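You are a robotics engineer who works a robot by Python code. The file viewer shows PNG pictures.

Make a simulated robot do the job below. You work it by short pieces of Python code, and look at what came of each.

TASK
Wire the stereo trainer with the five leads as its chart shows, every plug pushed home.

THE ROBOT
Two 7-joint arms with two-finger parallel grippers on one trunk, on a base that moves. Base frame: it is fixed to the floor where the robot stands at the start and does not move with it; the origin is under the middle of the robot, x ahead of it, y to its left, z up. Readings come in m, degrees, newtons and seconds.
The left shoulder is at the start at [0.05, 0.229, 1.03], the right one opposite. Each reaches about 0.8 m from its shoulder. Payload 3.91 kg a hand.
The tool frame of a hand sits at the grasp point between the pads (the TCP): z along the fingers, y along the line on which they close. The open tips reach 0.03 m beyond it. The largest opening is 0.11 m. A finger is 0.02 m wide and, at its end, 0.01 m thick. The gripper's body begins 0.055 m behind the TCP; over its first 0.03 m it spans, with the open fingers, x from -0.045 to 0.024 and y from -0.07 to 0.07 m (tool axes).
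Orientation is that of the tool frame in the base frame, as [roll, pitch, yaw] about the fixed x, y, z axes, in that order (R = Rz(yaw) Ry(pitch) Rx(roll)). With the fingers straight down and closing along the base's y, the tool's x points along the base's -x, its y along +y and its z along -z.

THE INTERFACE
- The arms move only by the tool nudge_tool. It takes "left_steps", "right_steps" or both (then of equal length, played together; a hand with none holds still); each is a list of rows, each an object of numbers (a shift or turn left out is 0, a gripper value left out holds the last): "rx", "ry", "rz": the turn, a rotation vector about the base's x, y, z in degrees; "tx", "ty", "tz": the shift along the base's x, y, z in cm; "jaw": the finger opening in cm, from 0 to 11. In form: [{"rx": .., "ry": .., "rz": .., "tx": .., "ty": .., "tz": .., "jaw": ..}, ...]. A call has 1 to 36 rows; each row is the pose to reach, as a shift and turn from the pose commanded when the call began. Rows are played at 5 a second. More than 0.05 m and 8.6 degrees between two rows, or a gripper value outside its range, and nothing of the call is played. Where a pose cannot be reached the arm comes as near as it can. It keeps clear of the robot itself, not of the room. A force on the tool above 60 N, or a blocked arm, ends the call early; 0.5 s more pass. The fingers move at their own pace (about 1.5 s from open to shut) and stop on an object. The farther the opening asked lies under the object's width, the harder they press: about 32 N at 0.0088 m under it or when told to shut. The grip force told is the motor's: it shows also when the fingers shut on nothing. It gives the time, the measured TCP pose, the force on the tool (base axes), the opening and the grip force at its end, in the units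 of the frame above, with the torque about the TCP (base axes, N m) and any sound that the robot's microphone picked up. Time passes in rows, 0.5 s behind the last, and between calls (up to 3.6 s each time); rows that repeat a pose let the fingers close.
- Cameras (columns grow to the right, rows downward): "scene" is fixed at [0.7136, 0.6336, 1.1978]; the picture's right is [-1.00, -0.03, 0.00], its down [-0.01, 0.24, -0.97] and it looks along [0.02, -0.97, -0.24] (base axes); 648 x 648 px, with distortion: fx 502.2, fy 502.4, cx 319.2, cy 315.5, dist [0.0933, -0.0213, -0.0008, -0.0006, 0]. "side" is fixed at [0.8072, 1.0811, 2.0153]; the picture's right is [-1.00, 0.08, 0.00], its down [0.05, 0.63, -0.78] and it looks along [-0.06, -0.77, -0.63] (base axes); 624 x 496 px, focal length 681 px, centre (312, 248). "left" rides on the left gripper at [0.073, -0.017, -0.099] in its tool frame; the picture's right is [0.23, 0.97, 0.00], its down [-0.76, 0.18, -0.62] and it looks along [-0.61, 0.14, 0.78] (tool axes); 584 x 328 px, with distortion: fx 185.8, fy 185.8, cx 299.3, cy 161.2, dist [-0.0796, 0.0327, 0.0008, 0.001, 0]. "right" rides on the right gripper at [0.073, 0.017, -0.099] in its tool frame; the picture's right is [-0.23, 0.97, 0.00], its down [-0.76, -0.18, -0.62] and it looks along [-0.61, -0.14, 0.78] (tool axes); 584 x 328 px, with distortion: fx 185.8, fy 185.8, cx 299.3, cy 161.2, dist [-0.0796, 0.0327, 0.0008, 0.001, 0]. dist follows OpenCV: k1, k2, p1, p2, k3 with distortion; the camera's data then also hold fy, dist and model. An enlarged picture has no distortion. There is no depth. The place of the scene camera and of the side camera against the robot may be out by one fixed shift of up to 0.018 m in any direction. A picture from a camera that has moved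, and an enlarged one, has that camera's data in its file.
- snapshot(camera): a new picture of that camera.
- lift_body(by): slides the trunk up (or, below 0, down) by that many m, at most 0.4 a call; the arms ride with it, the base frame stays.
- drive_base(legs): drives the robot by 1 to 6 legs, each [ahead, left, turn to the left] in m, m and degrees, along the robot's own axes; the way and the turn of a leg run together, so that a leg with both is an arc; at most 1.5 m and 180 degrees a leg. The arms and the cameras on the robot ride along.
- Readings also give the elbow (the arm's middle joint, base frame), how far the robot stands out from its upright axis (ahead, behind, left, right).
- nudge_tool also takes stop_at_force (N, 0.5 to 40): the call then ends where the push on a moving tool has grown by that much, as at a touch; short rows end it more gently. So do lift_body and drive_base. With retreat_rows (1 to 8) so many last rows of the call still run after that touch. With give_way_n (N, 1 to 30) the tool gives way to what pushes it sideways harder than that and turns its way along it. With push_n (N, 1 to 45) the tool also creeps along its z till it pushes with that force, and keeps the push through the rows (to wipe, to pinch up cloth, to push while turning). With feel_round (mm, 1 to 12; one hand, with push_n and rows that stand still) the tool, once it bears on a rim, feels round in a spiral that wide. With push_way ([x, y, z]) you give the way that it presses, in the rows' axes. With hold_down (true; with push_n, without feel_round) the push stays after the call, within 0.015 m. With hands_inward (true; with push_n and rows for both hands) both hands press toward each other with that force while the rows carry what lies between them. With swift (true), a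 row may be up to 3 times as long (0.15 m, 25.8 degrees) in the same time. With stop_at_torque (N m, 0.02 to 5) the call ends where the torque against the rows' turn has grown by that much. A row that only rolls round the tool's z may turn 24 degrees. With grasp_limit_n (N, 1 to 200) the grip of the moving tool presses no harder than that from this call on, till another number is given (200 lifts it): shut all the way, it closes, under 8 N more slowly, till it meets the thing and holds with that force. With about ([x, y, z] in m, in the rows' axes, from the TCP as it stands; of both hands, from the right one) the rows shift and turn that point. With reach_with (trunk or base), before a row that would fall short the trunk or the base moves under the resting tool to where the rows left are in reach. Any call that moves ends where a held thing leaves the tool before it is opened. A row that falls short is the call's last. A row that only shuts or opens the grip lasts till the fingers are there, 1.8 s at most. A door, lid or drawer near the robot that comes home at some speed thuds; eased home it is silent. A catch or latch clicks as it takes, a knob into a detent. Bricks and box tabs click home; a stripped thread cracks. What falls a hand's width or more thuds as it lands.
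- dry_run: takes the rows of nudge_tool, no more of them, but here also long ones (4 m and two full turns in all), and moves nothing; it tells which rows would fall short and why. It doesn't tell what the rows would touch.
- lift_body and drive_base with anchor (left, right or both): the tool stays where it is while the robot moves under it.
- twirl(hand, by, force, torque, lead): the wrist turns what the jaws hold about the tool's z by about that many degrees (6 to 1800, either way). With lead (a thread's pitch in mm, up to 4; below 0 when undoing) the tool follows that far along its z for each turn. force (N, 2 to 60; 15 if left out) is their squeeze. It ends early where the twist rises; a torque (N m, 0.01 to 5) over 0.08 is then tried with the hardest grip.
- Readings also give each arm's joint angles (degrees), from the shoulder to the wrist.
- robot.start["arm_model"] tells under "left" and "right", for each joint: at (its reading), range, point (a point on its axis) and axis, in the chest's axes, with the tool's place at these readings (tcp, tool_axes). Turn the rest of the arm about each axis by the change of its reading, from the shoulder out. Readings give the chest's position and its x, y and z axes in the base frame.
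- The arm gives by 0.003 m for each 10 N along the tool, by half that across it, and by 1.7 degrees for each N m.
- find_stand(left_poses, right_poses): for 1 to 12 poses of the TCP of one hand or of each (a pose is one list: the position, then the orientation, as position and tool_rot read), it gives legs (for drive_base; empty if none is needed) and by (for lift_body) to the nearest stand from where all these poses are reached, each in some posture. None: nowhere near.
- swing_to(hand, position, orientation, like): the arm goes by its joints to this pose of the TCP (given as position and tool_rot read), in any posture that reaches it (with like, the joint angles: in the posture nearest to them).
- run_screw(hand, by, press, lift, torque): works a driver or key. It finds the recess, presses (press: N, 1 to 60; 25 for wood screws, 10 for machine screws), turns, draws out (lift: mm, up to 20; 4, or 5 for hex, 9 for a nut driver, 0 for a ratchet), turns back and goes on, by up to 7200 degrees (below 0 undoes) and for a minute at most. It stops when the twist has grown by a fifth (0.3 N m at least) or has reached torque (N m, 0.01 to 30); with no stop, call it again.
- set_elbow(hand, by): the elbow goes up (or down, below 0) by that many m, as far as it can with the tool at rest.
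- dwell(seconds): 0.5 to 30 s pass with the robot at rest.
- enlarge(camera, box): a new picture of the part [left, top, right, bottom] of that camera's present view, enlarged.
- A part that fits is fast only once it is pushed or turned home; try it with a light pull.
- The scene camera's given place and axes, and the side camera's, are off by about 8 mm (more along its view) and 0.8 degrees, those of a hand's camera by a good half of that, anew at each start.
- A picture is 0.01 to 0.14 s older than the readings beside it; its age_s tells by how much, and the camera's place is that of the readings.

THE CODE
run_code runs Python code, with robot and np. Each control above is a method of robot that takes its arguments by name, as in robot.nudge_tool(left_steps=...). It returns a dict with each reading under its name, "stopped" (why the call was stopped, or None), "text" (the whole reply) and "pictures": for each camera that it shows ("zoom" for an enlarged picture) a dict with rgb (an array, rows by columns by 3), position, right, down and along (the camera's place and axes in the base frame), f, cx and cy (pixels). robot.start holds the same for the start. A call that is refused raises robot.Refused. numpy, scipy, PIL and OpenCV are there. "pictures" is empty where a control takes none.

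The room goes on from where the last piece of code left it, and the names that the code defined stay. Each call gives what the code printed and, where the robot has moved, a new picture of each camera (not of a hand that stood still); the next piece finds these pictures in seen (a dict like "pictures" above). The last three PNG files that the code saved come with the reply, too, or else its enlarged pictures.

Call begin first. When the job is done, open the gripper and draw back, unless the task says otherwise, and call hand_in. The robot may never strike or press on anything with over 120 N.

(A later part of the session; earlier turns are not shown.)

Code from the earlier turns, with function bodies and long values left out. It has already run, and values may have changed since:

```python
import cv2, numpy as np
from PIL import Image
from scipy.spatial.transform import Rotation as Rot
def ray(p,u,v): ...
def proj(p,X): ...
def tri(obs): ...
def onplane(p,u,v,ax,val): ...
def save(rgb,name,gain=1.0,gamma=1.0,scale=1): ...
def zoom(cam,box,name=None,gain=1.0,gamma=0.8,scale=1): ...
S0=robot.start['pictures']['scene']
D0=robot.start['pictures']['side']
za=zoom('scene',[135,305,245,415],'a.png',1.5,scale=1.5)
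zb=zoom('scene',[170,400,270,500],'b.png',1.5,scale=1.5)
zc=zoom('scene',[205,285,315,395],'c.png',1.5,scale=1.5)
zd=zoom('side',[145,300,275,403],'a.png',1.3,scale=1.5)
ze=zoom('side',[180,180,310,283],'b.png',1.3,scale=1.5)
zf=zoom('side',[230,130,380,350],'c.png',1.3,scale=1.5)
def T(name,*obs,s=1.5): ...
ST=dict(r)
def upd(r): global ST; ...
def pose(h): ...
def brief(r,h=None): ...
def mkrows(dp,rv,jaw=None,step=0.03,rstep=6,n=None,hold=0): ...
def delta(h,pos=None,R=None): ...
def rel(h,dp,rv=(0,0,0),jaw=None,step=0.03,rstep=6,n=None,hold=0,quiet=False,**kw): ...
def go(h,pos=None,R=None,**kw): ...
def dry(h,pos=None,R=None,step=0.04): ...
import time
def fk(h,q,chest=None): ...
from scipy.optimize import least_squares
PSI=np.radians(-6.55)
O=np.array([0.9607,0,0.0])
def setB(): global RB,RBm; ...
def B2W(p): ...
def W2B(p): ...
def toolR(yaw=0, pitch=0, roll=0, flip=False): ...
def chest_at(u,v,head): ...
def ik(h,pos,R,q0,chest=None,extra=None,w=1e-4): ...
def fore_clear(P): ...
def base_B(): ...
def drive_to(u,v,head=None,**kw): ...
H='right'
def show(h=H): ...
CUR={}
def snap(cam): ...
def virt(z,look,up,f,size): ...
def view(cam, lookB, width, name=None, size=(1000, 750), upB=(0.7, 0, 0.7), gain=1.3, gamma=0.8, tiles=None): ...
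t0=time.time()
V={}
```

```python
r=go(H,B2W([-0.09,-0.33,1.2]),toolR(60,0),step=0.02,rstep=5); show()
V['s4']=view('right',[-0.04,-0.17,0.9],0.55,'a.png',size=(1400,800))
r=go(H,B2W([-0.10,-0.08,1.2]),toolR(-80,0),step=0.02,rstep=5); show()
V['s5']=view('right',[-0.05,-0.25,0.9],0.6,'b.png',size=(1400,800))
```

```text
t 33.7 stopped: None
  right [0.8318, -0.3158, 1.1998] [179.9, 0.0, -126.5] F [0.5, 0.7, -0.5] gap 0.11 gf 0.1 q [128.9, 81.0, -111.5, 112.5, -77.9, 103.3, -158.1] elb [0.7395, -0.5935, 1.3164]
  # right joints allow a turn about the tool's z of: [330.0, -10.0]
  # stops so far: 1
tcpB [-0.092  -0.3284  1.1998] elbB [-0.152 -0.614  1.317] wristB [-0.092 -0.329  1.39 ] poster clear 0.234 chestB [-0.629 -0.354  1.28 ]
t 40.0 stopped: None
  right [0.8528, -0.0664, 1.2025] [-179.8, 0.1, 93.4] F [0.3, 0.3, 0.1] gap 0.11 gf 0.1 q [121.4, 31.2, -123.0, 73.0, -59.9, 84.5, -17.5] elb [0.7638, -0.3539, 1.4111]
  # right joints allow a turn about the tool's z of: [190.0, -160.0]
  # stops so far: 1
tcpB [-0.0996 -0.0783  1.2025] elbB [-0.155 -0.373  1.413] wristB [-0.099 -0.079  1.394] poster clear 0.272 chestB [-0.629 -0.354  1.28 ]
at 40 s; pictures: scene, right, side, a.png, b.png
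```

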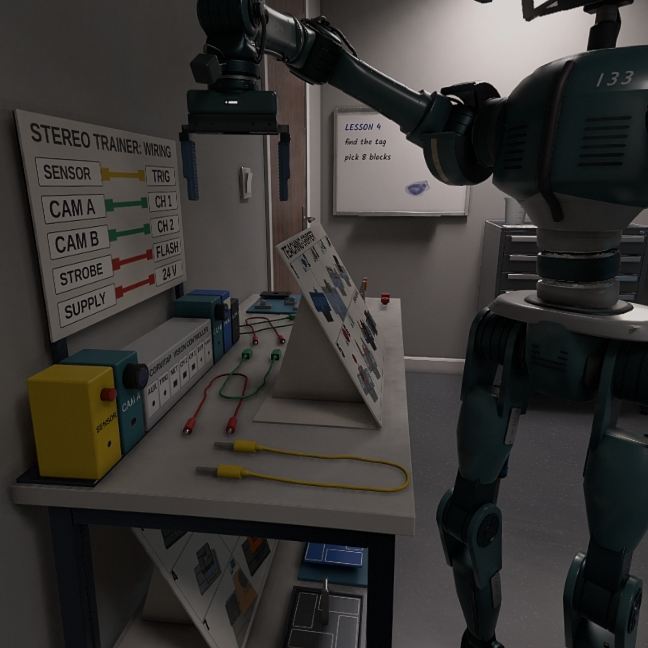

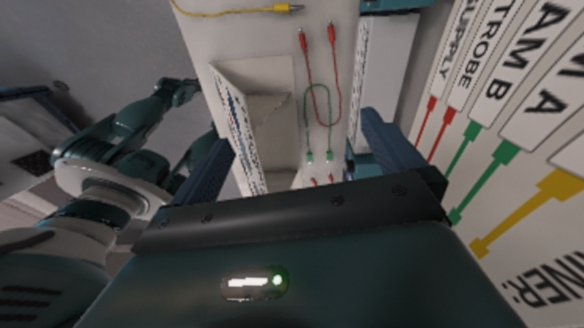

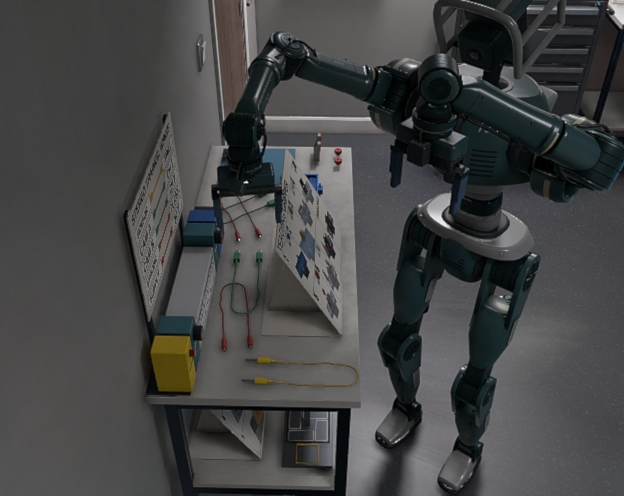

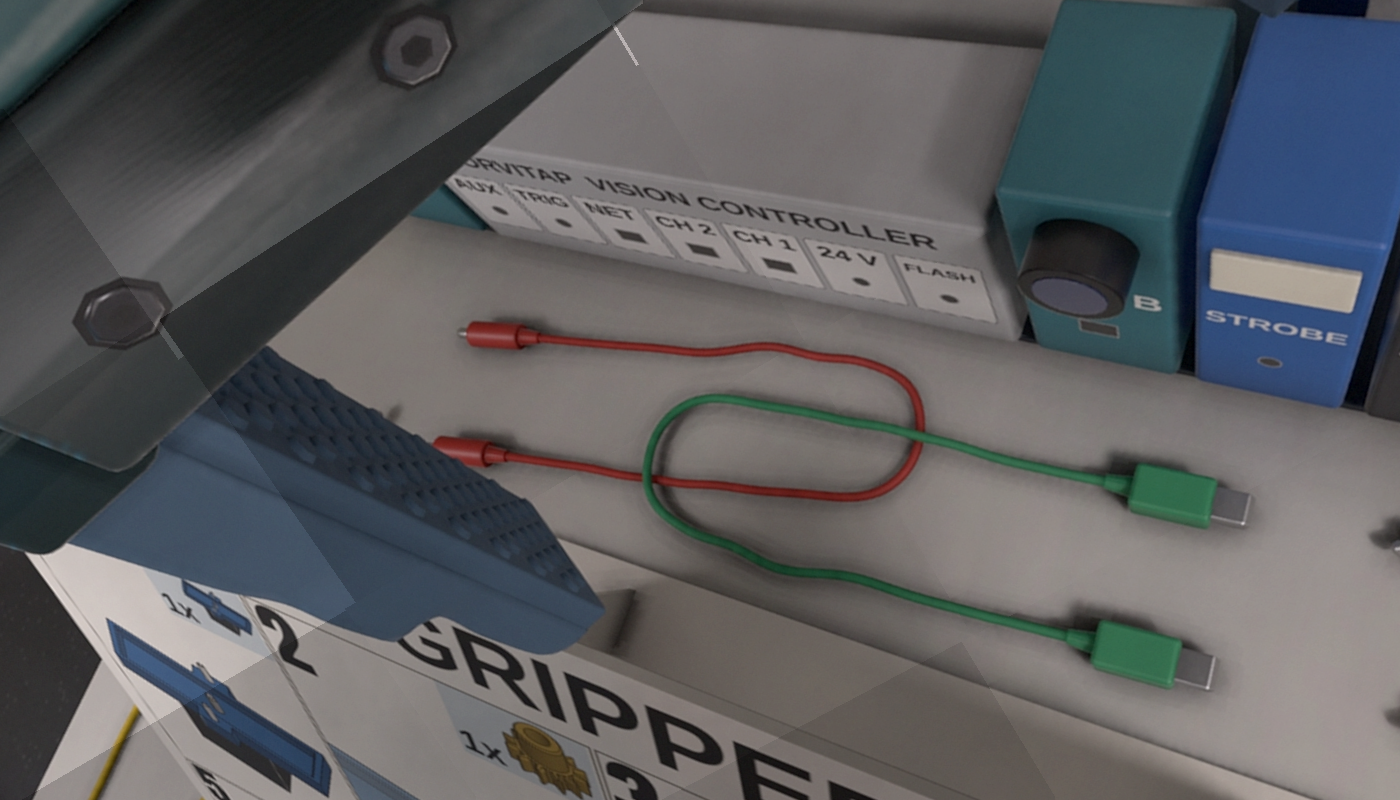

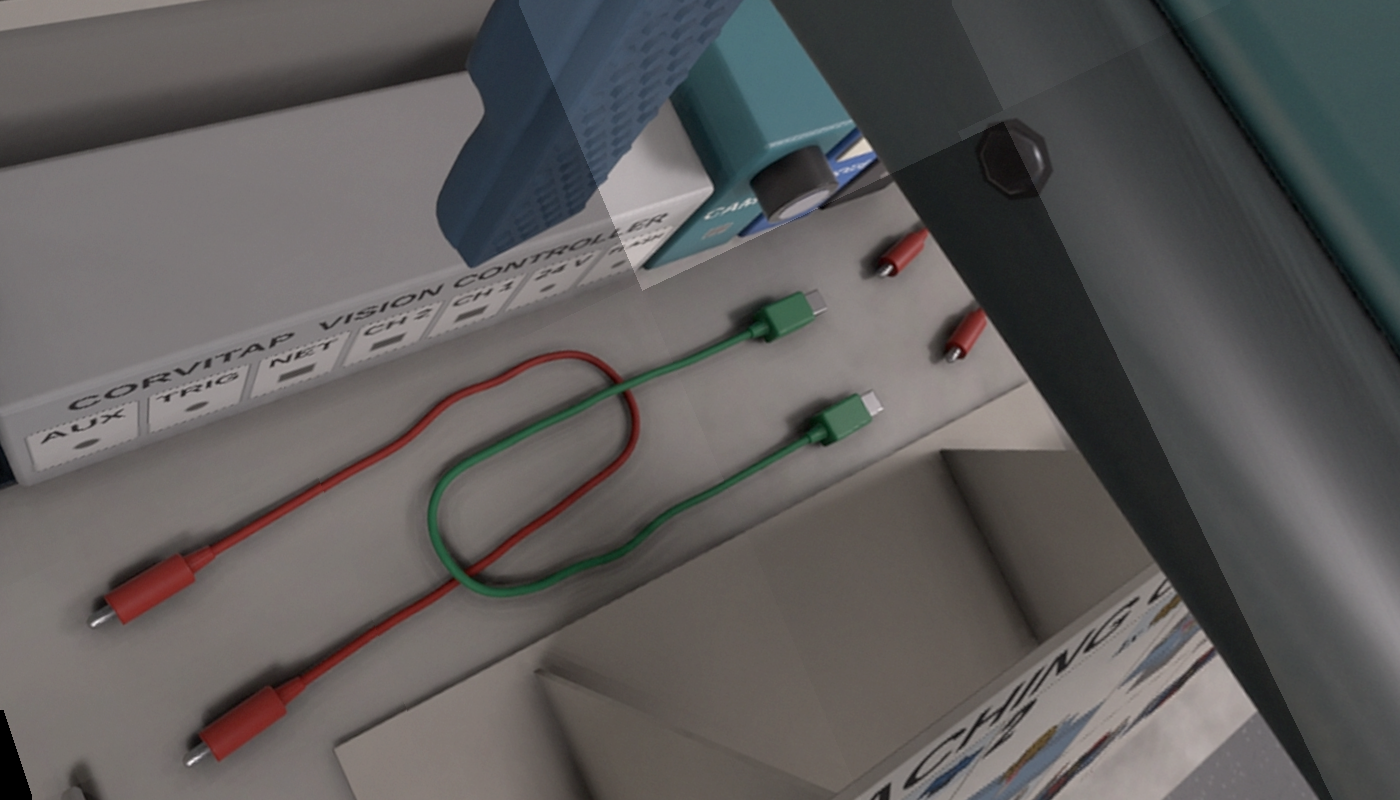

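```python
TP={}
TP['5']=(pose(H),ST[H+'_finger_gap'])
V['hs5']=view('scene',[-0.1,-0.08,1.23],0.22,None,size=(800,800),upB=(0,0,1))
V['hd5']=view('side',[-0.1,-0.08,1.23],0.25,None,size=(800,700),upB=(0,0,1))
save(np.hstack([V['hs5']['rgb'][:700],V['hd5']['rgb']]),'b.png',1.8,0.7)
r=go(H,B2W([-0.14,-0.15,1.22]),toolR(-178,-15),step=0.02,rstep=5); show()
V['s6']=view('right',[-0.09,-0.17,0.9],0.6,'a.png',size=(1400,800))
```

```text
t 44.5 stopped: None
  right [0.8067, -0.1337, 1.2181] [-180.0, -15.3, -4.5] F [-0.1, 0.2, -0.8] gap 0.11 gf 0.0 q [134.2, 42.1, -125.2, 104.4, -75.1, 83.2, 100.0] elb [0.7555, -0.429, 1.4399]
  # right joints allow a turn about the tool's z of: [70.0, -270.0]
  # stops so far: 1
tcpB [-0.1377 -0.1504  1.2181] elbB [-0.155 -0.45   1.439] wristB [-0.188 -0.154  1.401] poster clear 0.272 chestB [-0.628 -0.354  1.28 ]
at 44 s; pictures: scene, right, side, b.png, a.png
```

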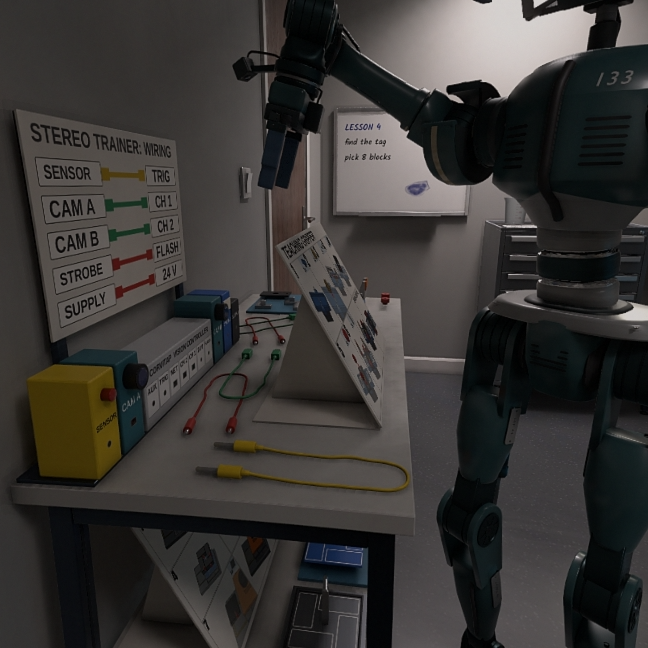

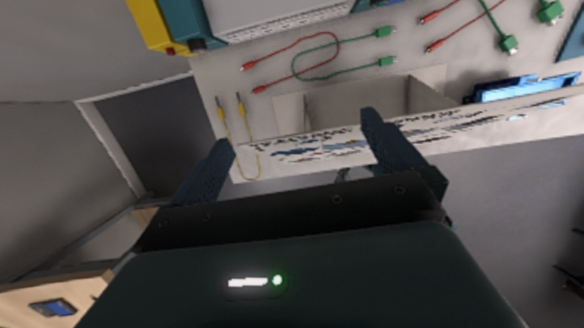

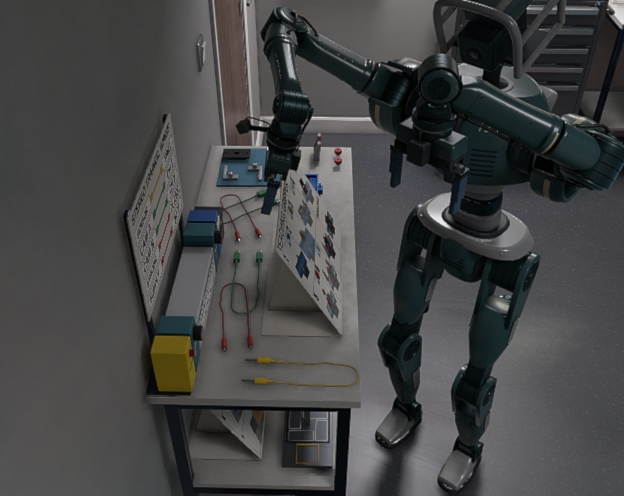

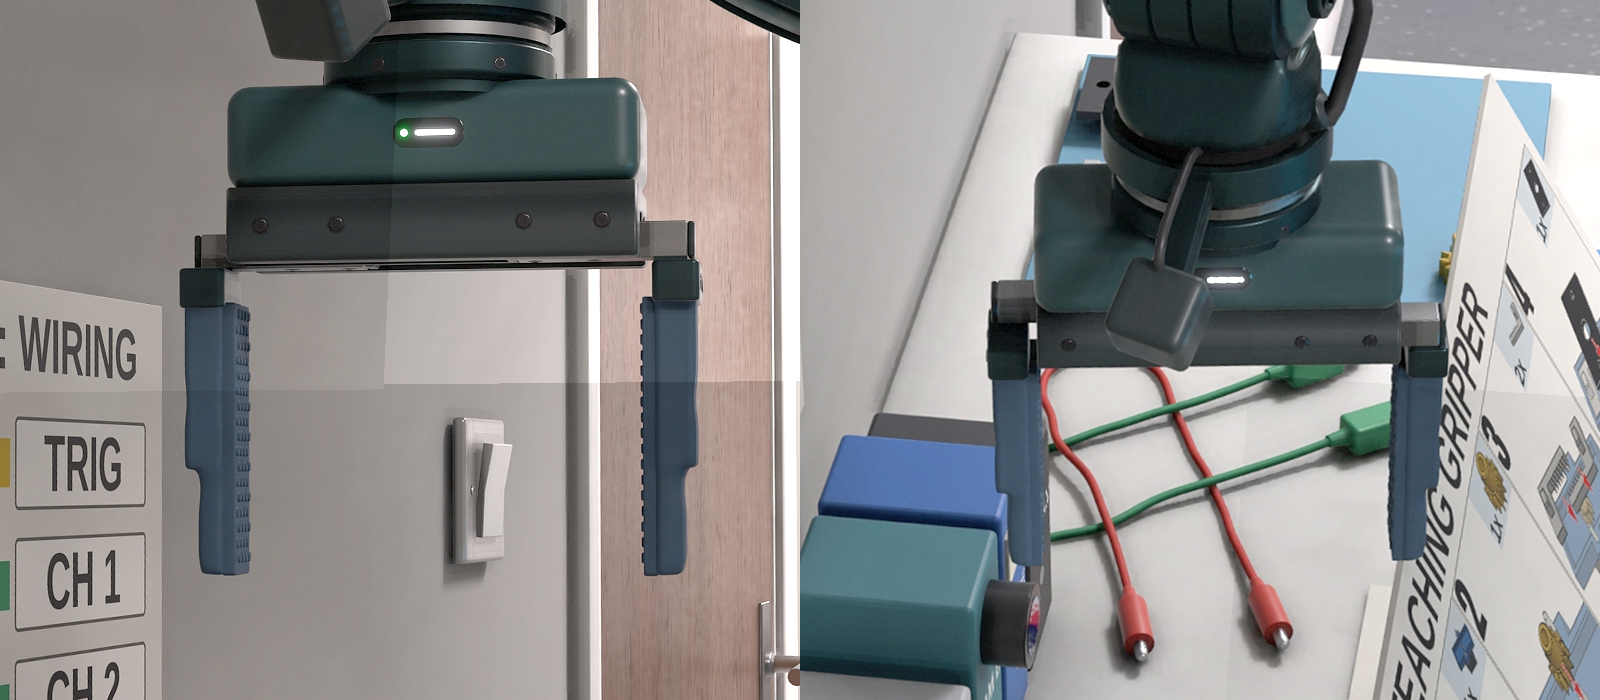

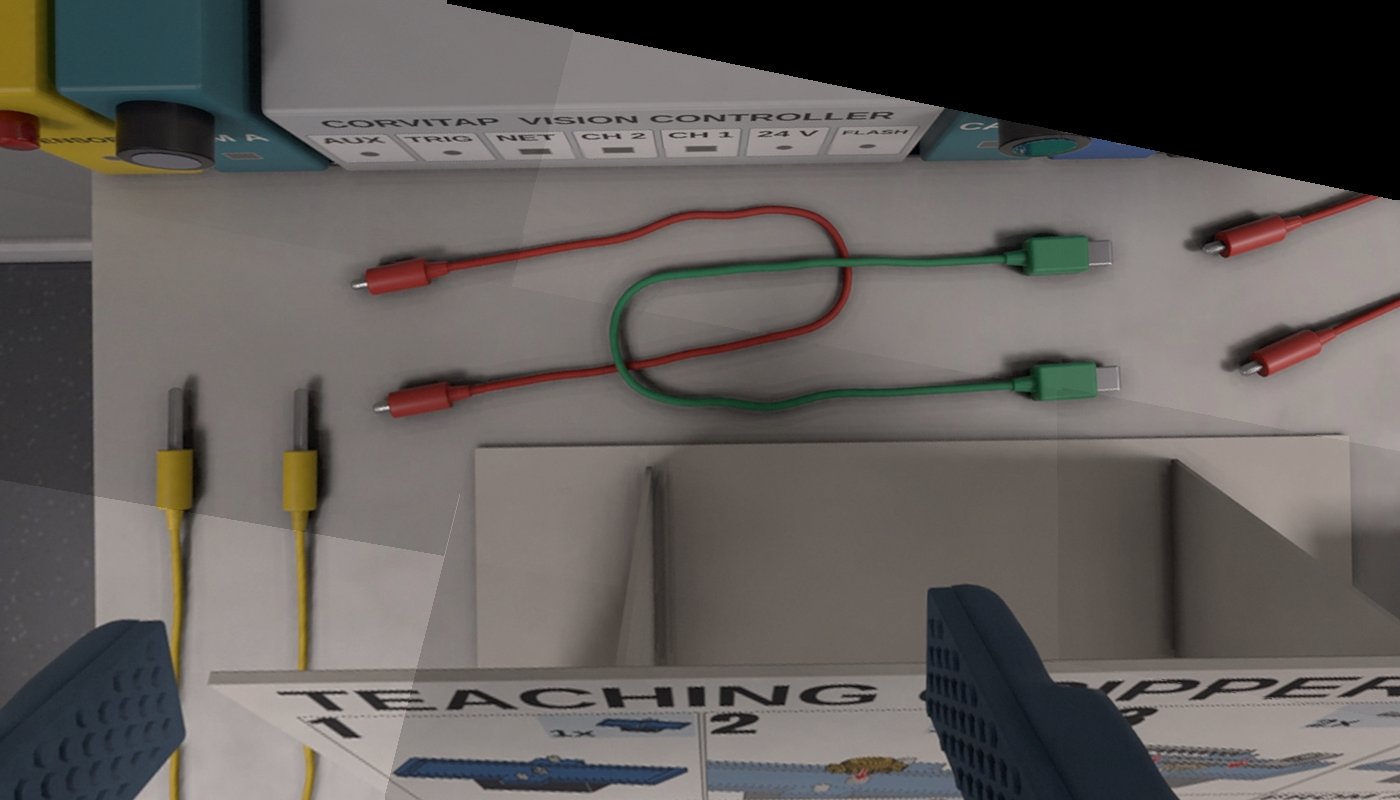

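```python
V['sc1']=view('scene',[0,0.03,0.925],0.16,None,size=(900,900),upB=(0,0,1))
save(V['sc1']['rgb'],'a.png',1.6,0.8)
V['sd1']=view('side',[-0.05,-0.12,0.9],0.4,None,size=(1000,1100),upB=(0,0,1))
save(V['sd1']['rgb'],'b.png',1.3,0.8)
def asv(z,cam,P0):
    d=dict(z); d['cam']=cam; d['base']=dict(right=np.array(P0['right']),down=np.array(P0['down']),along=np.array(P0['along'])); return d
for k,z in dict(za=za,zb=zb,zc=zc).items(): V[k]=asv(z,'scene',S0)
for k,z in dict(zd=zd,ze=ze,zf=zf).items(): V[k]=asv(z,'side',D0)
```

```text
at 44 s; pictures: a.png, b.png
```

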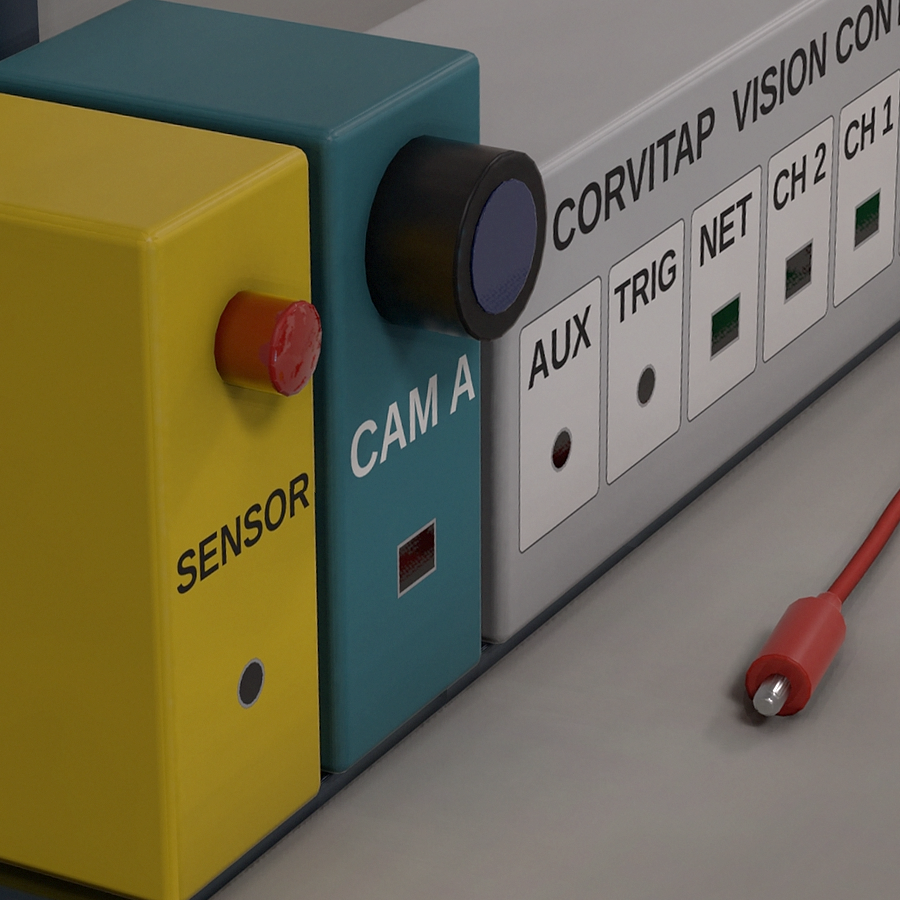

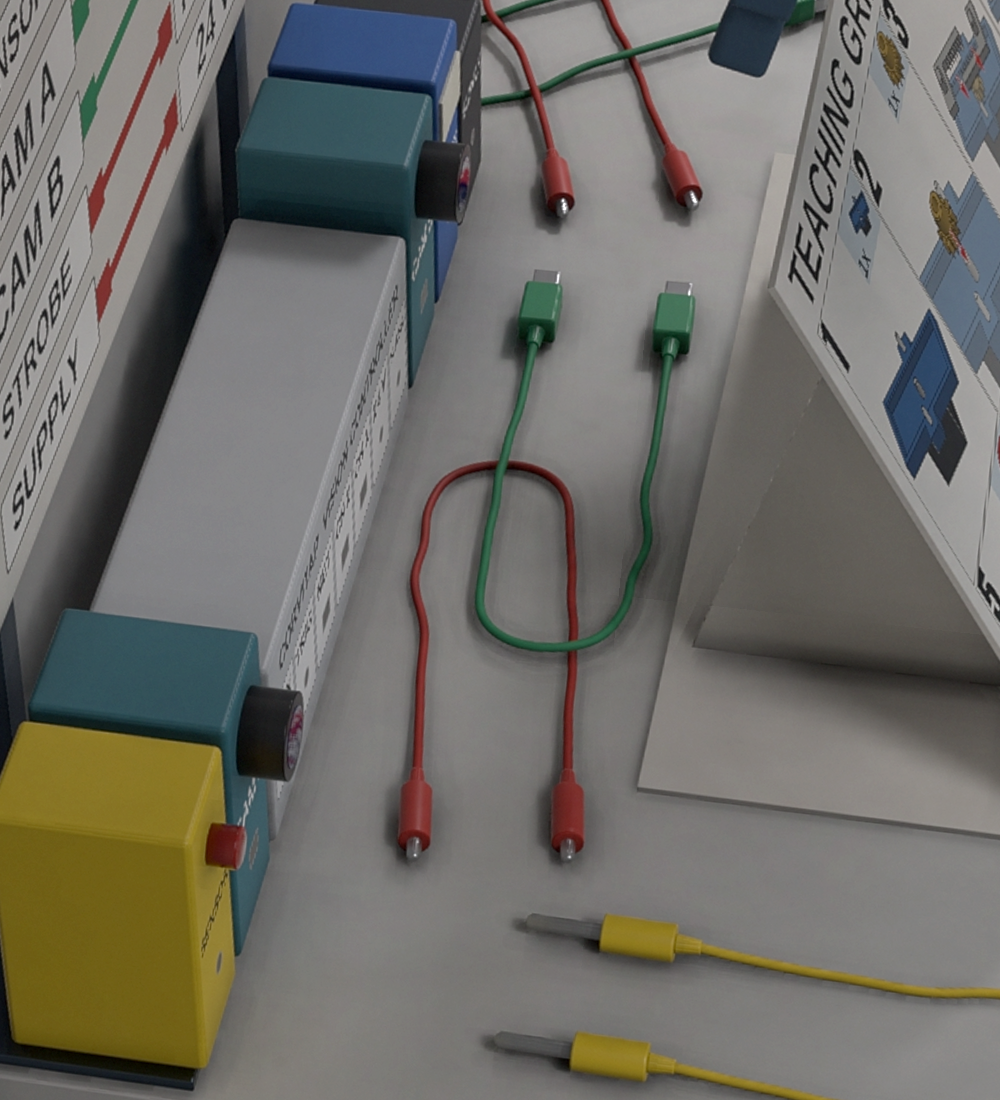

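```python
OBS={
's1':dict(SENSOR=(295,265),CAMA=(408,263),AUX=(517,260),TRIG=(587,258),NET=(658,256),CH2=(727,255),CH1=(796,253),V24=(865,251),FLASH=(934,250),CAMB=(1039,247),STROBE=(1144,245),SUPPLY=(1248,243),bn=(594,520),bf=(1368,494),gf=(1218,518),ptn=(471,559),lensA=(361,245),g1L=(1143,341),g1R=(1166,446)),
's2':dict(SENSOR=(406,300),CAMA=(547,292),AUX=(682,284),TRIG=(768,279),NET=(851,274),CH2=(932,270),CH1=(1011,265),V24=(1088,261),FLASH=(1163,257),CAMB=(1277,250),bn=(794,601),gn=(985,606),ptn=(1152,685),lensA=(545,264),g1L=(1378,355)),
's3':dict(TRIG=(98,300),NET=(192,297),CH2=(285,294),CH1=(377,291),V24=(466,288),FLASH=(555,285),CAMB=(689,281),STROBE=(823,276),SUPPLY=(954,271),bn=(107,643),bf=(1109,580),gn=(322,655),gf=(924,616),lensB=(702,251),g1L=(832,396),g1R=(855,527)),
's4':dict(AUX=(499,210),TRIG=(563,223),NET=(630,236),CH2=(702,251),CH1=(779,266),V24=(861,282),FLASH=(949,298),CAMB=(1099,329),STROBE=(1269,362),gn=(634,589),lensB=(1069,297),g1L=(1247,509),g1R=(1212,672)),
's5':dict(AUX=(87,443),TRIG=(197,407),NET=(296,374),CH2=(386,343),CH1=(470,315),V24=(547,288),FLASH=(618,263),CAMB=(717,231),bn=(335,747),gn=(537,671),gf=(941,451),lensB=(804,204),g1L=(822,298),g1R=(878,400)),
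's6':dict(CAMA=(240,156),AUX=(370,154),TRIG=(452,153),NET=(535,151),CH2=(618,150),CH1=(701,148),V24=(784,147),FLASH=(866,146),bn=(475,447),bf=(1349,435),gn=(650,467),gf=(1172,460),ptn=(210,673),lensA=(166,160),g1L=(1112,252),g1R=(1120,378)),
'za':{k:(a/1.5,b/1.5) for k,(a,b) in dict(AUX=(169,862),TRIG=(266,772),NET=(355,689),CH2=(437,613),CH1=(511,545),V24=(580,481),FLASH=(644,422),CAMB=(734,339),STROBE=(815,263),SUPPLY=(887,196),lensA=(74,630),lensB=(799,63)).items()},
'zb':dict(bn=(797/1.5,207/1.5)),
'zc':dict(g1L=(395/1.5,560/1.5),g1R=(644/1.5,568/1.5)),
'sc1':dict(SENSOR=(250,683),CAMA=(417,558),AUX=(561,449),TRIG=(646,384),NET=(725,325),lensA=(505,246)),
'sd1':dict(SENSOR=(219,963),CAMA=(255,848),CAMB=(424,294),TRIG=(306,675),NET=(326,612),CH2=(345,552),CH1=(363,495),bn=(638,789),bf=(775,153),gn=(694,646),ptn=(768,287),lensA=(295,735),lensB=(465,184),g1L=(548,270),g1R=(680,282)),
}
CAL={c:np.zeros(6) for c in('right','scene','side')}
def corr(v,c=None,extra=None):
    c=CAL[v['cam']] if c is None else c
    if extra is not None: c=c+extra
    b=v['base']; Rb=np.array([b['right'],b['down'],b['along']]).T
    U,_,Vt=np.linalg.svd(Rb); Rb=U@Vt
    D=Rb@Rot.from_rotvec(c[:3]).as_matrix()@Rb.T
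    w={k:v[k] for k in('f','cx','cy')}
    w.update(position=np.array(v['position'])+Rb@c[3:],right=D@v['right'],down=D@v['down'],along=D@v['along']); return w
def pj(w,X):
    X=np.atleast_2d(X)-w['position']; z=X@w['along']
    return np.stack([w['f']*(X@w['right'])/z+w['cx'],w['f']*(X@w['down'])/z+w['cy']],1).squeeze()
def BA(OBS,pn=(0.0005,0.0003),verbose=True):
    global CAL,PT
    names=sorted({n for o in OBS.values() for n in o}); names=[n for n in names if sum(n in o for o in OBS.values())>1]
    X0={n:tri([(corr(V[k]),*o[n]) for k,o in OBS.items() if n in o])[0] for n in names}
    cams=list(CAL); hv=[k for k in OBS if V[k]['cam']=='right']
    x0=np.concatenate([CAL[c] for c in cams]+[X0[n] for n in names]+[np.zeros(6)]*len(hv))
    n0=18+3*len(names)
    def f(x,rep=False):
        C={c:x[6*i:6*i+6] for i,c in enumerate(cams)}; X={n:x[18+3*i:21+3*i] for i,n in enumerate(names)}
        E={k:x[n0+6*i:n0+6*i+6] for i,k in enumerate(hv)}
        e=[]
        for k,o in OBS.items():
            w=corr(V[k],C[V[k]['cam']],E.get(k)); ns=[n for n in o if n in X]
            d=np.atleast_2d(pj(w,np.array([X[n] for n in ns])))-np.array([o[n] for n in ns])
            e+=list((d/np.array([[0.8 if n.isupper() else 1.8] for n in ns])).ravel())
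            if rep: print(k,'rms %.2f'%np.sqrt((d**2).mean()),{n:q.round(1).tolist() for n,q in zip(ns,d) if np.abs(q).max()>2.2},'' if k not in E else (np.degrees(E[k][:3]).round(2),(E[k][3:]*1000).round(2)))
        for c in cams: e+=list(C[c]/np.array([0.012]*3+[0.012]*3))
        for k in hv: e+=list(E[k]/np.array([pn[0]]*3+[pn[1]]*3))
        return np.array(e)
    s=least_squares(f,x0,loss='soft_l1',f_scale=2,x_scale=0.001)
    f(s.x,verbose)
    cov=np.linalg.inv(s.jac.T@s.jac); sd=np.sqrt(np.diag(cov))
    for i,c in enumerate(cams):
        CAL[c]=s.x[6*i:6*i+6]; print(c,np.degrees(CAL[c][:3]).round(2),(CAL[c][3:]*1000).round(1),'+-',np.degrees(sd[6*i:6*i+3]).round(2),(sd[6*i+3:6*i+6]*1000).round(1))
    PT={n:s.x[18+3*i:21+3*i] for i,n in enumerate(names)}
    for i,n in enumerate(names): print(n,PT[n],W2B(PT[n]),(sd[18+3*i:21+3*i]*1000).round(1))
BA(OBS)
```

```text
s1 rms 0.80 {} (array([-0.01, -0.  ,  0.01]), array([-0.1 ,  0.1 ,  0.11]))
s2 rms 0.57 {} (array([ 0.01, -0.  , -0.  ]), array([ 0.05, -0.16, -0.02]))
s3 rms 0.62 {} (array([ 0.  ,  0.03, -0.01]), array([ 0.28, -0.05, -0.15]))
s4 rms 0.72 {'gn': [0.1, 2.3]} (array([ 0.01, -0.01,  0.  ]), array([-0.16, -0.14, -0.14]))
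s5 rms 0.76 {} (array([-0.01,  0.  ,  0.02]), array([ 0.14,  0.27, -0.02]))
s6 rms 0.53 {} (array([-0.01, -0.01, -0.01]), array([-0.19,  0.01,  0.22]))
za rms 0.36 {} 
zb rms 0.48 {} 
zc rms 0.76 {} 
sc1 rms 0.33 {} 
sd1 rms 0.91 {'CH1': [0.1, -2.3], 'bn': [-0.5, -2.8]} 
right [ 0.1  -0.53 -0.1 ] [ 6.6  2.3 -9.5] +- [0.06 0.07 0.08] [0.5 1.5 2.2]
scene [-0.86 -0.38 -0.3 ] [-8.5 -3.2 -2.1] +- [0.11 0.13 0.22] [2.5 3.2 2.5]
side [ 0.06  0.23 -0.06] [-13.5 -14.1  -9.2] +- [0.12 0.12 0.14] [3.5 4.1 4.4]
AUX [ 0.9808 -0.0287  0.8915] [ 0.0232 -0.0263  0.8915] [0.4 0.3 2.4]
CAMA [0.9866 0.0285 0.8918] [0.0224 0.0312 0.8918] [0.5 0.4 2.4]
CAMB [ 0.951  -0.3067  0.8911] [ 0.0253 -0.3058  0.8911] [0.4 0.4 2.4]
CH1 [ 0.9651 -0.176   0.891 ] [ 0.0245 -0.1743  0.891 ] [0.3 0.3 2.4]
CH2 [ 0.9689 -0.1391  0.8914] [ 0.024  -0.1373  0.8914] [0.3 0.3 2.4]
FLASH [ 0.9572 -0.2496  0.8912] [ 0.025  -0.2484  0.8912] [0.3 0.3 2.4]
NET [ 0.9729 -0.1024  0.8916] [ 0.0238 -0.1003  0.8916] [0.3 0.3 2.4]
SENSOR [0.993  0.0858 0.8915] [0.0223 0.0889 0.8915] [0.5 0.5 2.4]
STROBE [ 0.9448 -0.3642  0.8912] [ 0.0257 -0.3637  0.8912] [0.5 0.4 2.4]
SUPPLY [ 0.9389 -0.4224  0.8907] [ 0.0265 -0.4221  0.8907] [0.6 0.7 2.5]
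TRIG [ 0.9768 -0.0656  0.8916] [ 0.0235 -0.0633  0.8916] [0.3 0.3 2.4]
V24 [ 0.9611 -0.2128  0.8912] [ 0.0247 -0.2114  0.8912] [0.3 0.3 2.4]
bf [ 0.7991 -0.47    0.8537] [-0.107  -0.4854  0.8537] [0.7 1.7 3.3]
bn [ 0.844  -0.0513  0.8543] [-0.1101 -0.0643  0.8543] [0.4 0.4 2.5]
g1L [ 0.8997 -0.3642  0.8617] [-0.019  -0.3688  0.8617] [0.5 0.6 2.5]
g1R [ 0.8399 -0.3608  0.8618] [-0.0789 -0.3722  0.8618] [0.5 0.6 2.5]
gf [ 0.7978 -0.3835  0.8555] [-0.1181 -0.3996  0.8555] [0.6 1.4 3.5]
gn [ 0.8247 -0.1341  0.8538] [-0.1199 -0.1487  0.8538] [0.4 0.4 2.5]
lensA [0.969  0.0299 0.9558] [0.0048 0.0306 0.9558] [0.5 0.5 2.4]
lensB [ 0.933  -0.3046  0.9555] [ 0.0073 -0.3058  0.9555] [0.5 0.5 2.5]
ptn [ 0.8041 -0.0467  1.1169] [-0.1502 -0.0642  1.1169] [0.4 0.4 2.6]
at 44 s; pictures: none, as the robot has not moved
```

```python
SOCK=['SENSOR','CAMA','AUX','TRIG','NET','CH2','CH1','V24','FLASH','CAMB','STROBE','SUPPLY']
def refitB():
    global PSI,O
    P=np.array([PT[n] for n in SOCK]); k,c=np.polyfit(P[:,1],P[:,0],1); PSI=-np.arctan(k); O=np.array([c,0,0]); setB(); print(np.degrees(PSI),O)
    for n in PT: print(n,W2B(PT[n]))
refitB()
def draw(v,pts,name=None,gain=1.4,gamma=0.8,lines=(),col=(255,0,255),crop=None,scale=1,r=5):
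    im=(np.clip((v['rgb']/255.*gain)**gamma,0,1)*255).astype(np.uint8).copy(); w=corr(v)
    if scale!=1: im=cv2.resize(im,None,fx=scale,fy=scale,interpolation=cv2.INTER_CUBIC)
    for X in pts:
        q=pj(w,X)*scale; cv2.drawMarker(im,(int(round(q[0])),int(round(q[1]))),col,cv2.MARKER_CROSS,2*r,1)
    for L in lines:
        q=(pj(w,np.array(L))*scale*16).round().astype(np.int32); cv2.polylines(im,[q],False,(0,255,255),1,cv2.LINE_AA,4)
    if crop: im=im[crop[1]:crop[3],crop[0]:crop[2]]
    if name: Image.fromarray(im).save(name)
    return im
def fingerlines(tp,gap):
    p,R=tp; L=[]
    for s in(1,-1):
        L.append([p+R.apply(q) for q in([0.01,s*gap/2,-0.04],[0.01,s*gap/2,0.03],[-0.01,s*gap/2,0.03],[-0.01,s*gap/2,-0.04])])
        L.append([p+R.apply(q) for q in([0.01,s*gap/2,0.03],[0.01,s*(gap/2+0.01),0.03],[-0.01,s*(gap/2+0.01),0.03],[-0.01,s*gap/2,0.03])])
    return L
draw(V['s3'],[],'a.png',lines=fingerlines(V['s3']['tool'],0.11),crop=(0,0,1400,400))
Image.fromarray(np.hstack([draw(V['hs5'],[],lines=fingerlines(*TP['5']))[:700],draw(V['hd5'],[],lines=fingerlines(*TP['5']))])).save('b.png')
```

```text
-6.081380142442448 [0.9838 0.     0.    ]
AUX [ 0.0001 -0.0289  0.8915]
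CAMA [-0.0002  0.0286  0.8918]
CAMB [-0.0001 -0.3084  0.8911]
CH1 [ 0.0001 -0.177   0.891 ]
CH2 [-0.0001 -0.1399  0.8914]
FLASH [ 0.0001 -0.251   0.8912]
NET [ 0.     -0.1029  0.8916]
SENSOR [0.0001 0.0863 0.8915]
STROBE [-0.0002 -0.3663  0.8912]
SUPPLY [ 0.0001 -0.4248  0.8907]
TRIG [ 0.0001 -0.066   0.8916]
V24 [ 0.     -0.214   0.8912]
bf [-0.1339 -0.487   0.8537]
bn [-0.1336 -0.0659  0.8543]
g1L [-0.045  -0.3711  0.8617]
g1R [-0.1048 -0.374   0.8618]
gf [-0.1443 -0.401   0.8555]
gn [-0.144  -0.1502  0.8538]
lensA [-0.0179  0.0281  0.9558]
lensB [-0.0182 -0.3083  0.9555]
ptn [-0.1737 -0.0655  1.1169]
at 44 s; pictures: a.png, b.png
```

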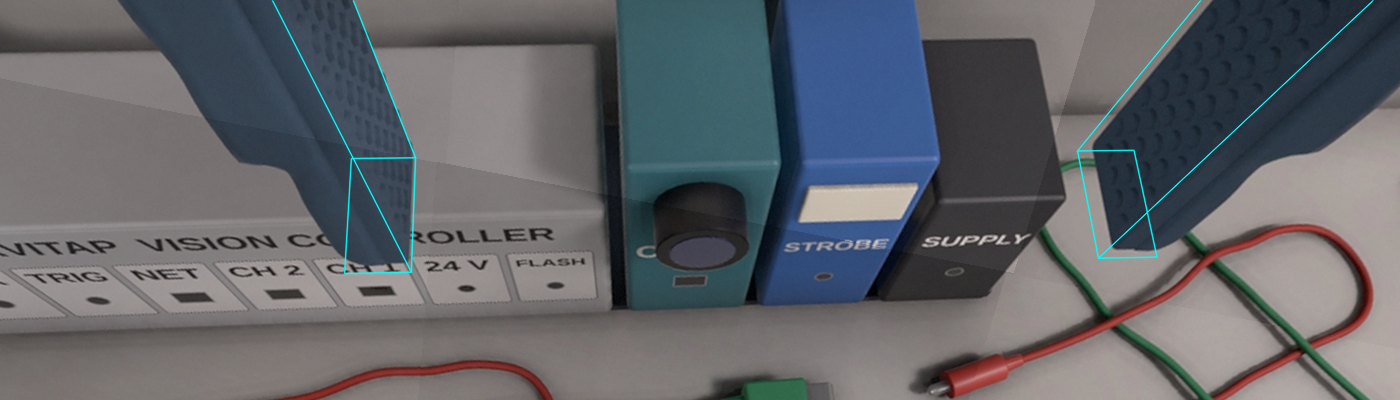

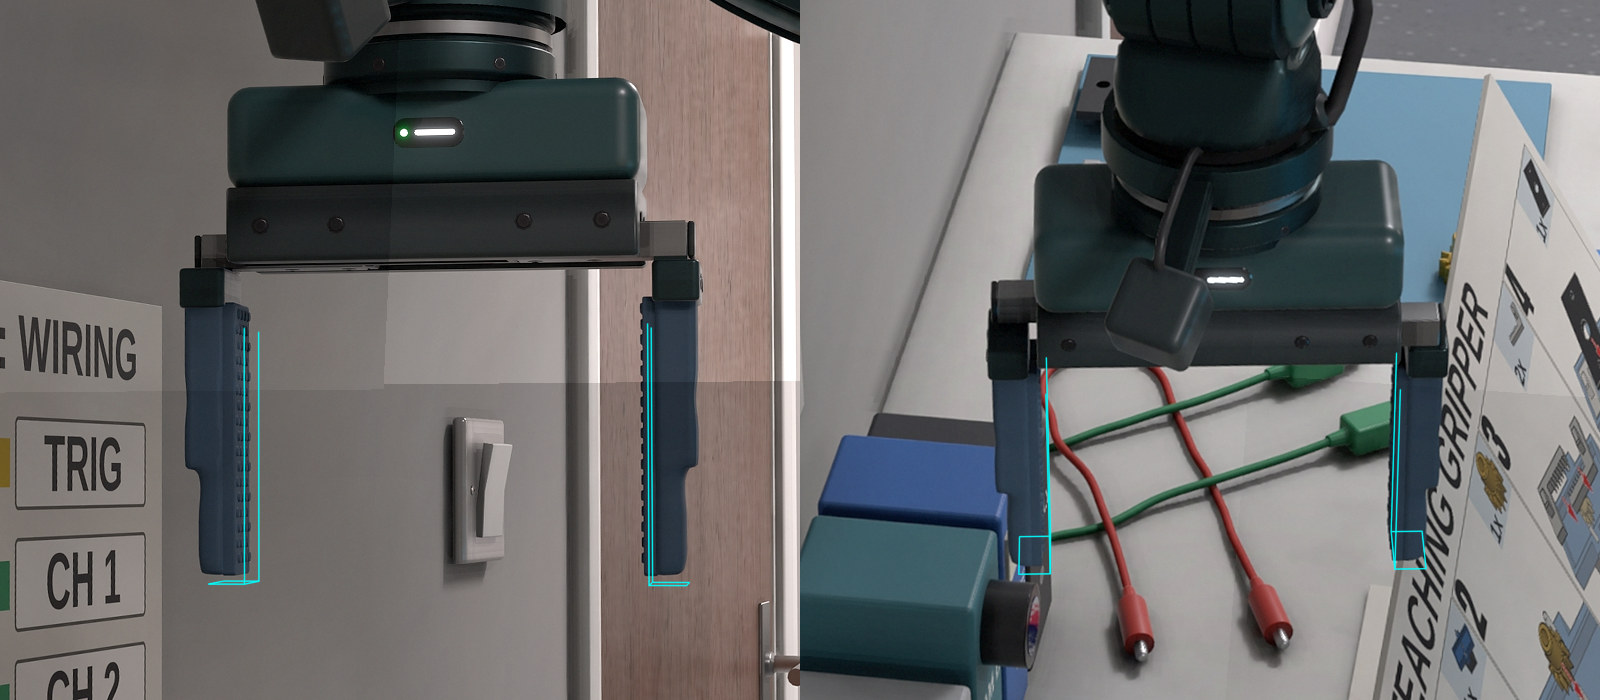

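```python
def onB(v,u_,v_,ax,val,s=1):
    o,d=ray(corr(v),u_/s,v_/s); o=W2B(o); d=d@RBm; return o+d*(val-o[ax])/d[ax]
def triB(*obs):
    X,e=tri([(corr(V[k]) if isinstance(k,str) else corr(k),a,b) for k,a,b in obs]); return W2B(X),e
for n,(k,a,b,s) in dict(sens1=('sc1',150,237,1),sens2=('sc1',305,152,1),ca1=('sc1',326,137,1),ca2=('sc1',478,53,1),ctrl=('za',660,125,1.5),cb1=('zc',52,152,1.5),cb2=('zc',135,100,1.5),st1=('zc',141,95,1.5),st2=('zc',213,50,1.5),su=('zc',290,118,1.5),subot=('zc',303,470,1.5),
   camA_tl=('sc1',398,545,1),camA_br=('sc1',436,568,1),camA_bl=('sc1',398,598,1),camA_tr=('sc1',436,518,1),senst=('sc1',252,659,1),sensb=('sc1',248,707,1),v24t=('za',581,462,1.5),v24b=('za',579,500,1.5),flt=('za',645,404,1.5),flb=('za',643,440,1.5),trt=('za',267,746,1.5),trb=('za',265,797,1.5)).items():
    print(n,onB(V[k],a,b,0,0,s))
print('lens top/bot',onB(V['sc1'],515,152,0,-0.018),onB(V['sc1'],490,341,0,-0.018))
print('button',triB(('sc1',296,348),('sd1',241,847)))
def full(P0,cam):
    # undistorted stand-in for a start picture
    d=asv(P0,cam,P0); return d
def undist(P0,u,v):
    o,d=ray(P0,u,v); z=d@P0['along']; return P0['f']*(d@P0['right'])/z+P0['cx'],P0['f']*(d@P0['down'])/z+P0['cy']
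V['S0']=full(S0,'scene'); V['D0']=full(D0,'side')
for n,a,b in [('chart top near',(15,110),(128,211)),('chart bot near',(52,342),(149,321)),('chart top far',(176,141),(170,115)),('poster bot near',(381,428),(343,335)),('poster top far',(318,221),(286,149)),('table near front',(415,518),(361,402)),('table far front',(401,298),(352,148)),('gusset top',(291,265),(279,268))]:
    print(n,triB(('S0',*undist(S0,*a)),('D0',*b)))
print('yellow far',triB(('zb',422/1.5,434/1.5),('s2',598,546),('s6',302,388),('sd1',527,921)))
print('yellow near',triB(('zb',250/1.5,670/1.5),('s2',451,557),('s6',176,388),('sd1',495,1040)))
print('r1L',triB(('zb',158/1.5,326/1.5),('s2',644,431),('s6',353,286),('sd1',413,857)))
print('r1R',triB(('zb',573/1.5,320/1.5),('s2',680,564),('s6',374,408),('sd1',568,857)))
print('r2L',triB(('zc',445/1.5,513/1.5),('s3',929,393),('s6',1203,250),('sd1',563,213)))
print('r2R',triB(('zc',690/1.5,503/1.5),('s3',984,516),('s6',1241,372),('sd1',694,205)))
```

```text
sens1 [0.     0.1126 0.9819]
sens2 [0.     0.0652 0.9815]
ca1 [0.     0.0583 0.9821]
ca2 [0.     0.0051 0.9818]
ctrl [ 0.     -0.2701  0.951 ]
cb1 [ 0.     -0.2768  0.982 ]
cb2 [ 0.     -0.3306  0.9813]
st1 [ 0.     -0.3347  0.9816]
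st2 [ 0.     -0.3868  0.9809]
su [ 0.     -0.4448  0.9512]
subot [ 0.     -0.4442  0.8592]
camA_tl [0.     0.0352 0.897 ]
camA_br [0.     0.0212 0.8866]
camA_bl [0.     0.0354 0.8864]
camA_tr [0.     0.0211 0.8967]
senst [0.     0.0857 0.896 ]
sensb [0.     0.0873 0.8875]
v24t [ 0.     -0.2152  0.8949]
v24b [ 0.     -0.2129  0.8875]
flt [ 0.     -0.2524  0.8947]
flb [ 0.     -0.2501  0.8875]
trt [ 0.     -0.0669  0.8958]
trb [ 0.     -0.0646  0.8873]
lens top/bot [-0.018   0.0245  0.9721] [-0.018   0.0335  0.9398]
button (array([-0.0108,  0.0866,  0.956 ]), [0.2, 0.2])
chart top near (array([0.0961, 0.0247, 1.2738]), [5.2, 5.2])
chart bot near (array([0.0891, 0.0409, 1.002 ]), [0.4, 0.4])
chart top far (array([ 0.0845, -0.3688,  1.2699]), [1.5, 1.5])
poster bot near (array([-0.3263, -0.0707,  0.8544]), [1.4, 1.4])
poster top far (array([-0.1753, -0.4732,  1.1198]), [1.3, 1.3])
table near front (array([-0.3642,  0.1252,  0.8542]), [0.2, 0.2])
table far front (array([-0.368 , -0.9307,  0.8548]), [0.0, 0.0])
gusset top (array([-0.1927, -0.0347,  1.0946]), [8.4, 8.4])
yellow far (array([-0.103 ,  0.0156,  0.8581]), [0.3, 0.4, 0.3, 0.5])
yellow near (array([-0.1018,  0.0763,  0.8582]), [0.5, 0.3, 0.5, 0.5])
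r1L (array([-0.0542, -0.0091,  0.8579]), [0.3, 0.3, 0.5, 0.4])
r1R (array([-0.1135, -0.0188,  0.8586]), [0.1, 0.3, 0.1, 0.3])
r2L (array([-0.0445, -0.4172,  0.8585]), [0.1, 1.0, 0.4, 0.6])
r2R (array([-0.1029, -0.4338,  0.8588]), [0.1, 0.4, 0.1, 0.3])
at 44 s; pictures: none, as the robot has not moved
```

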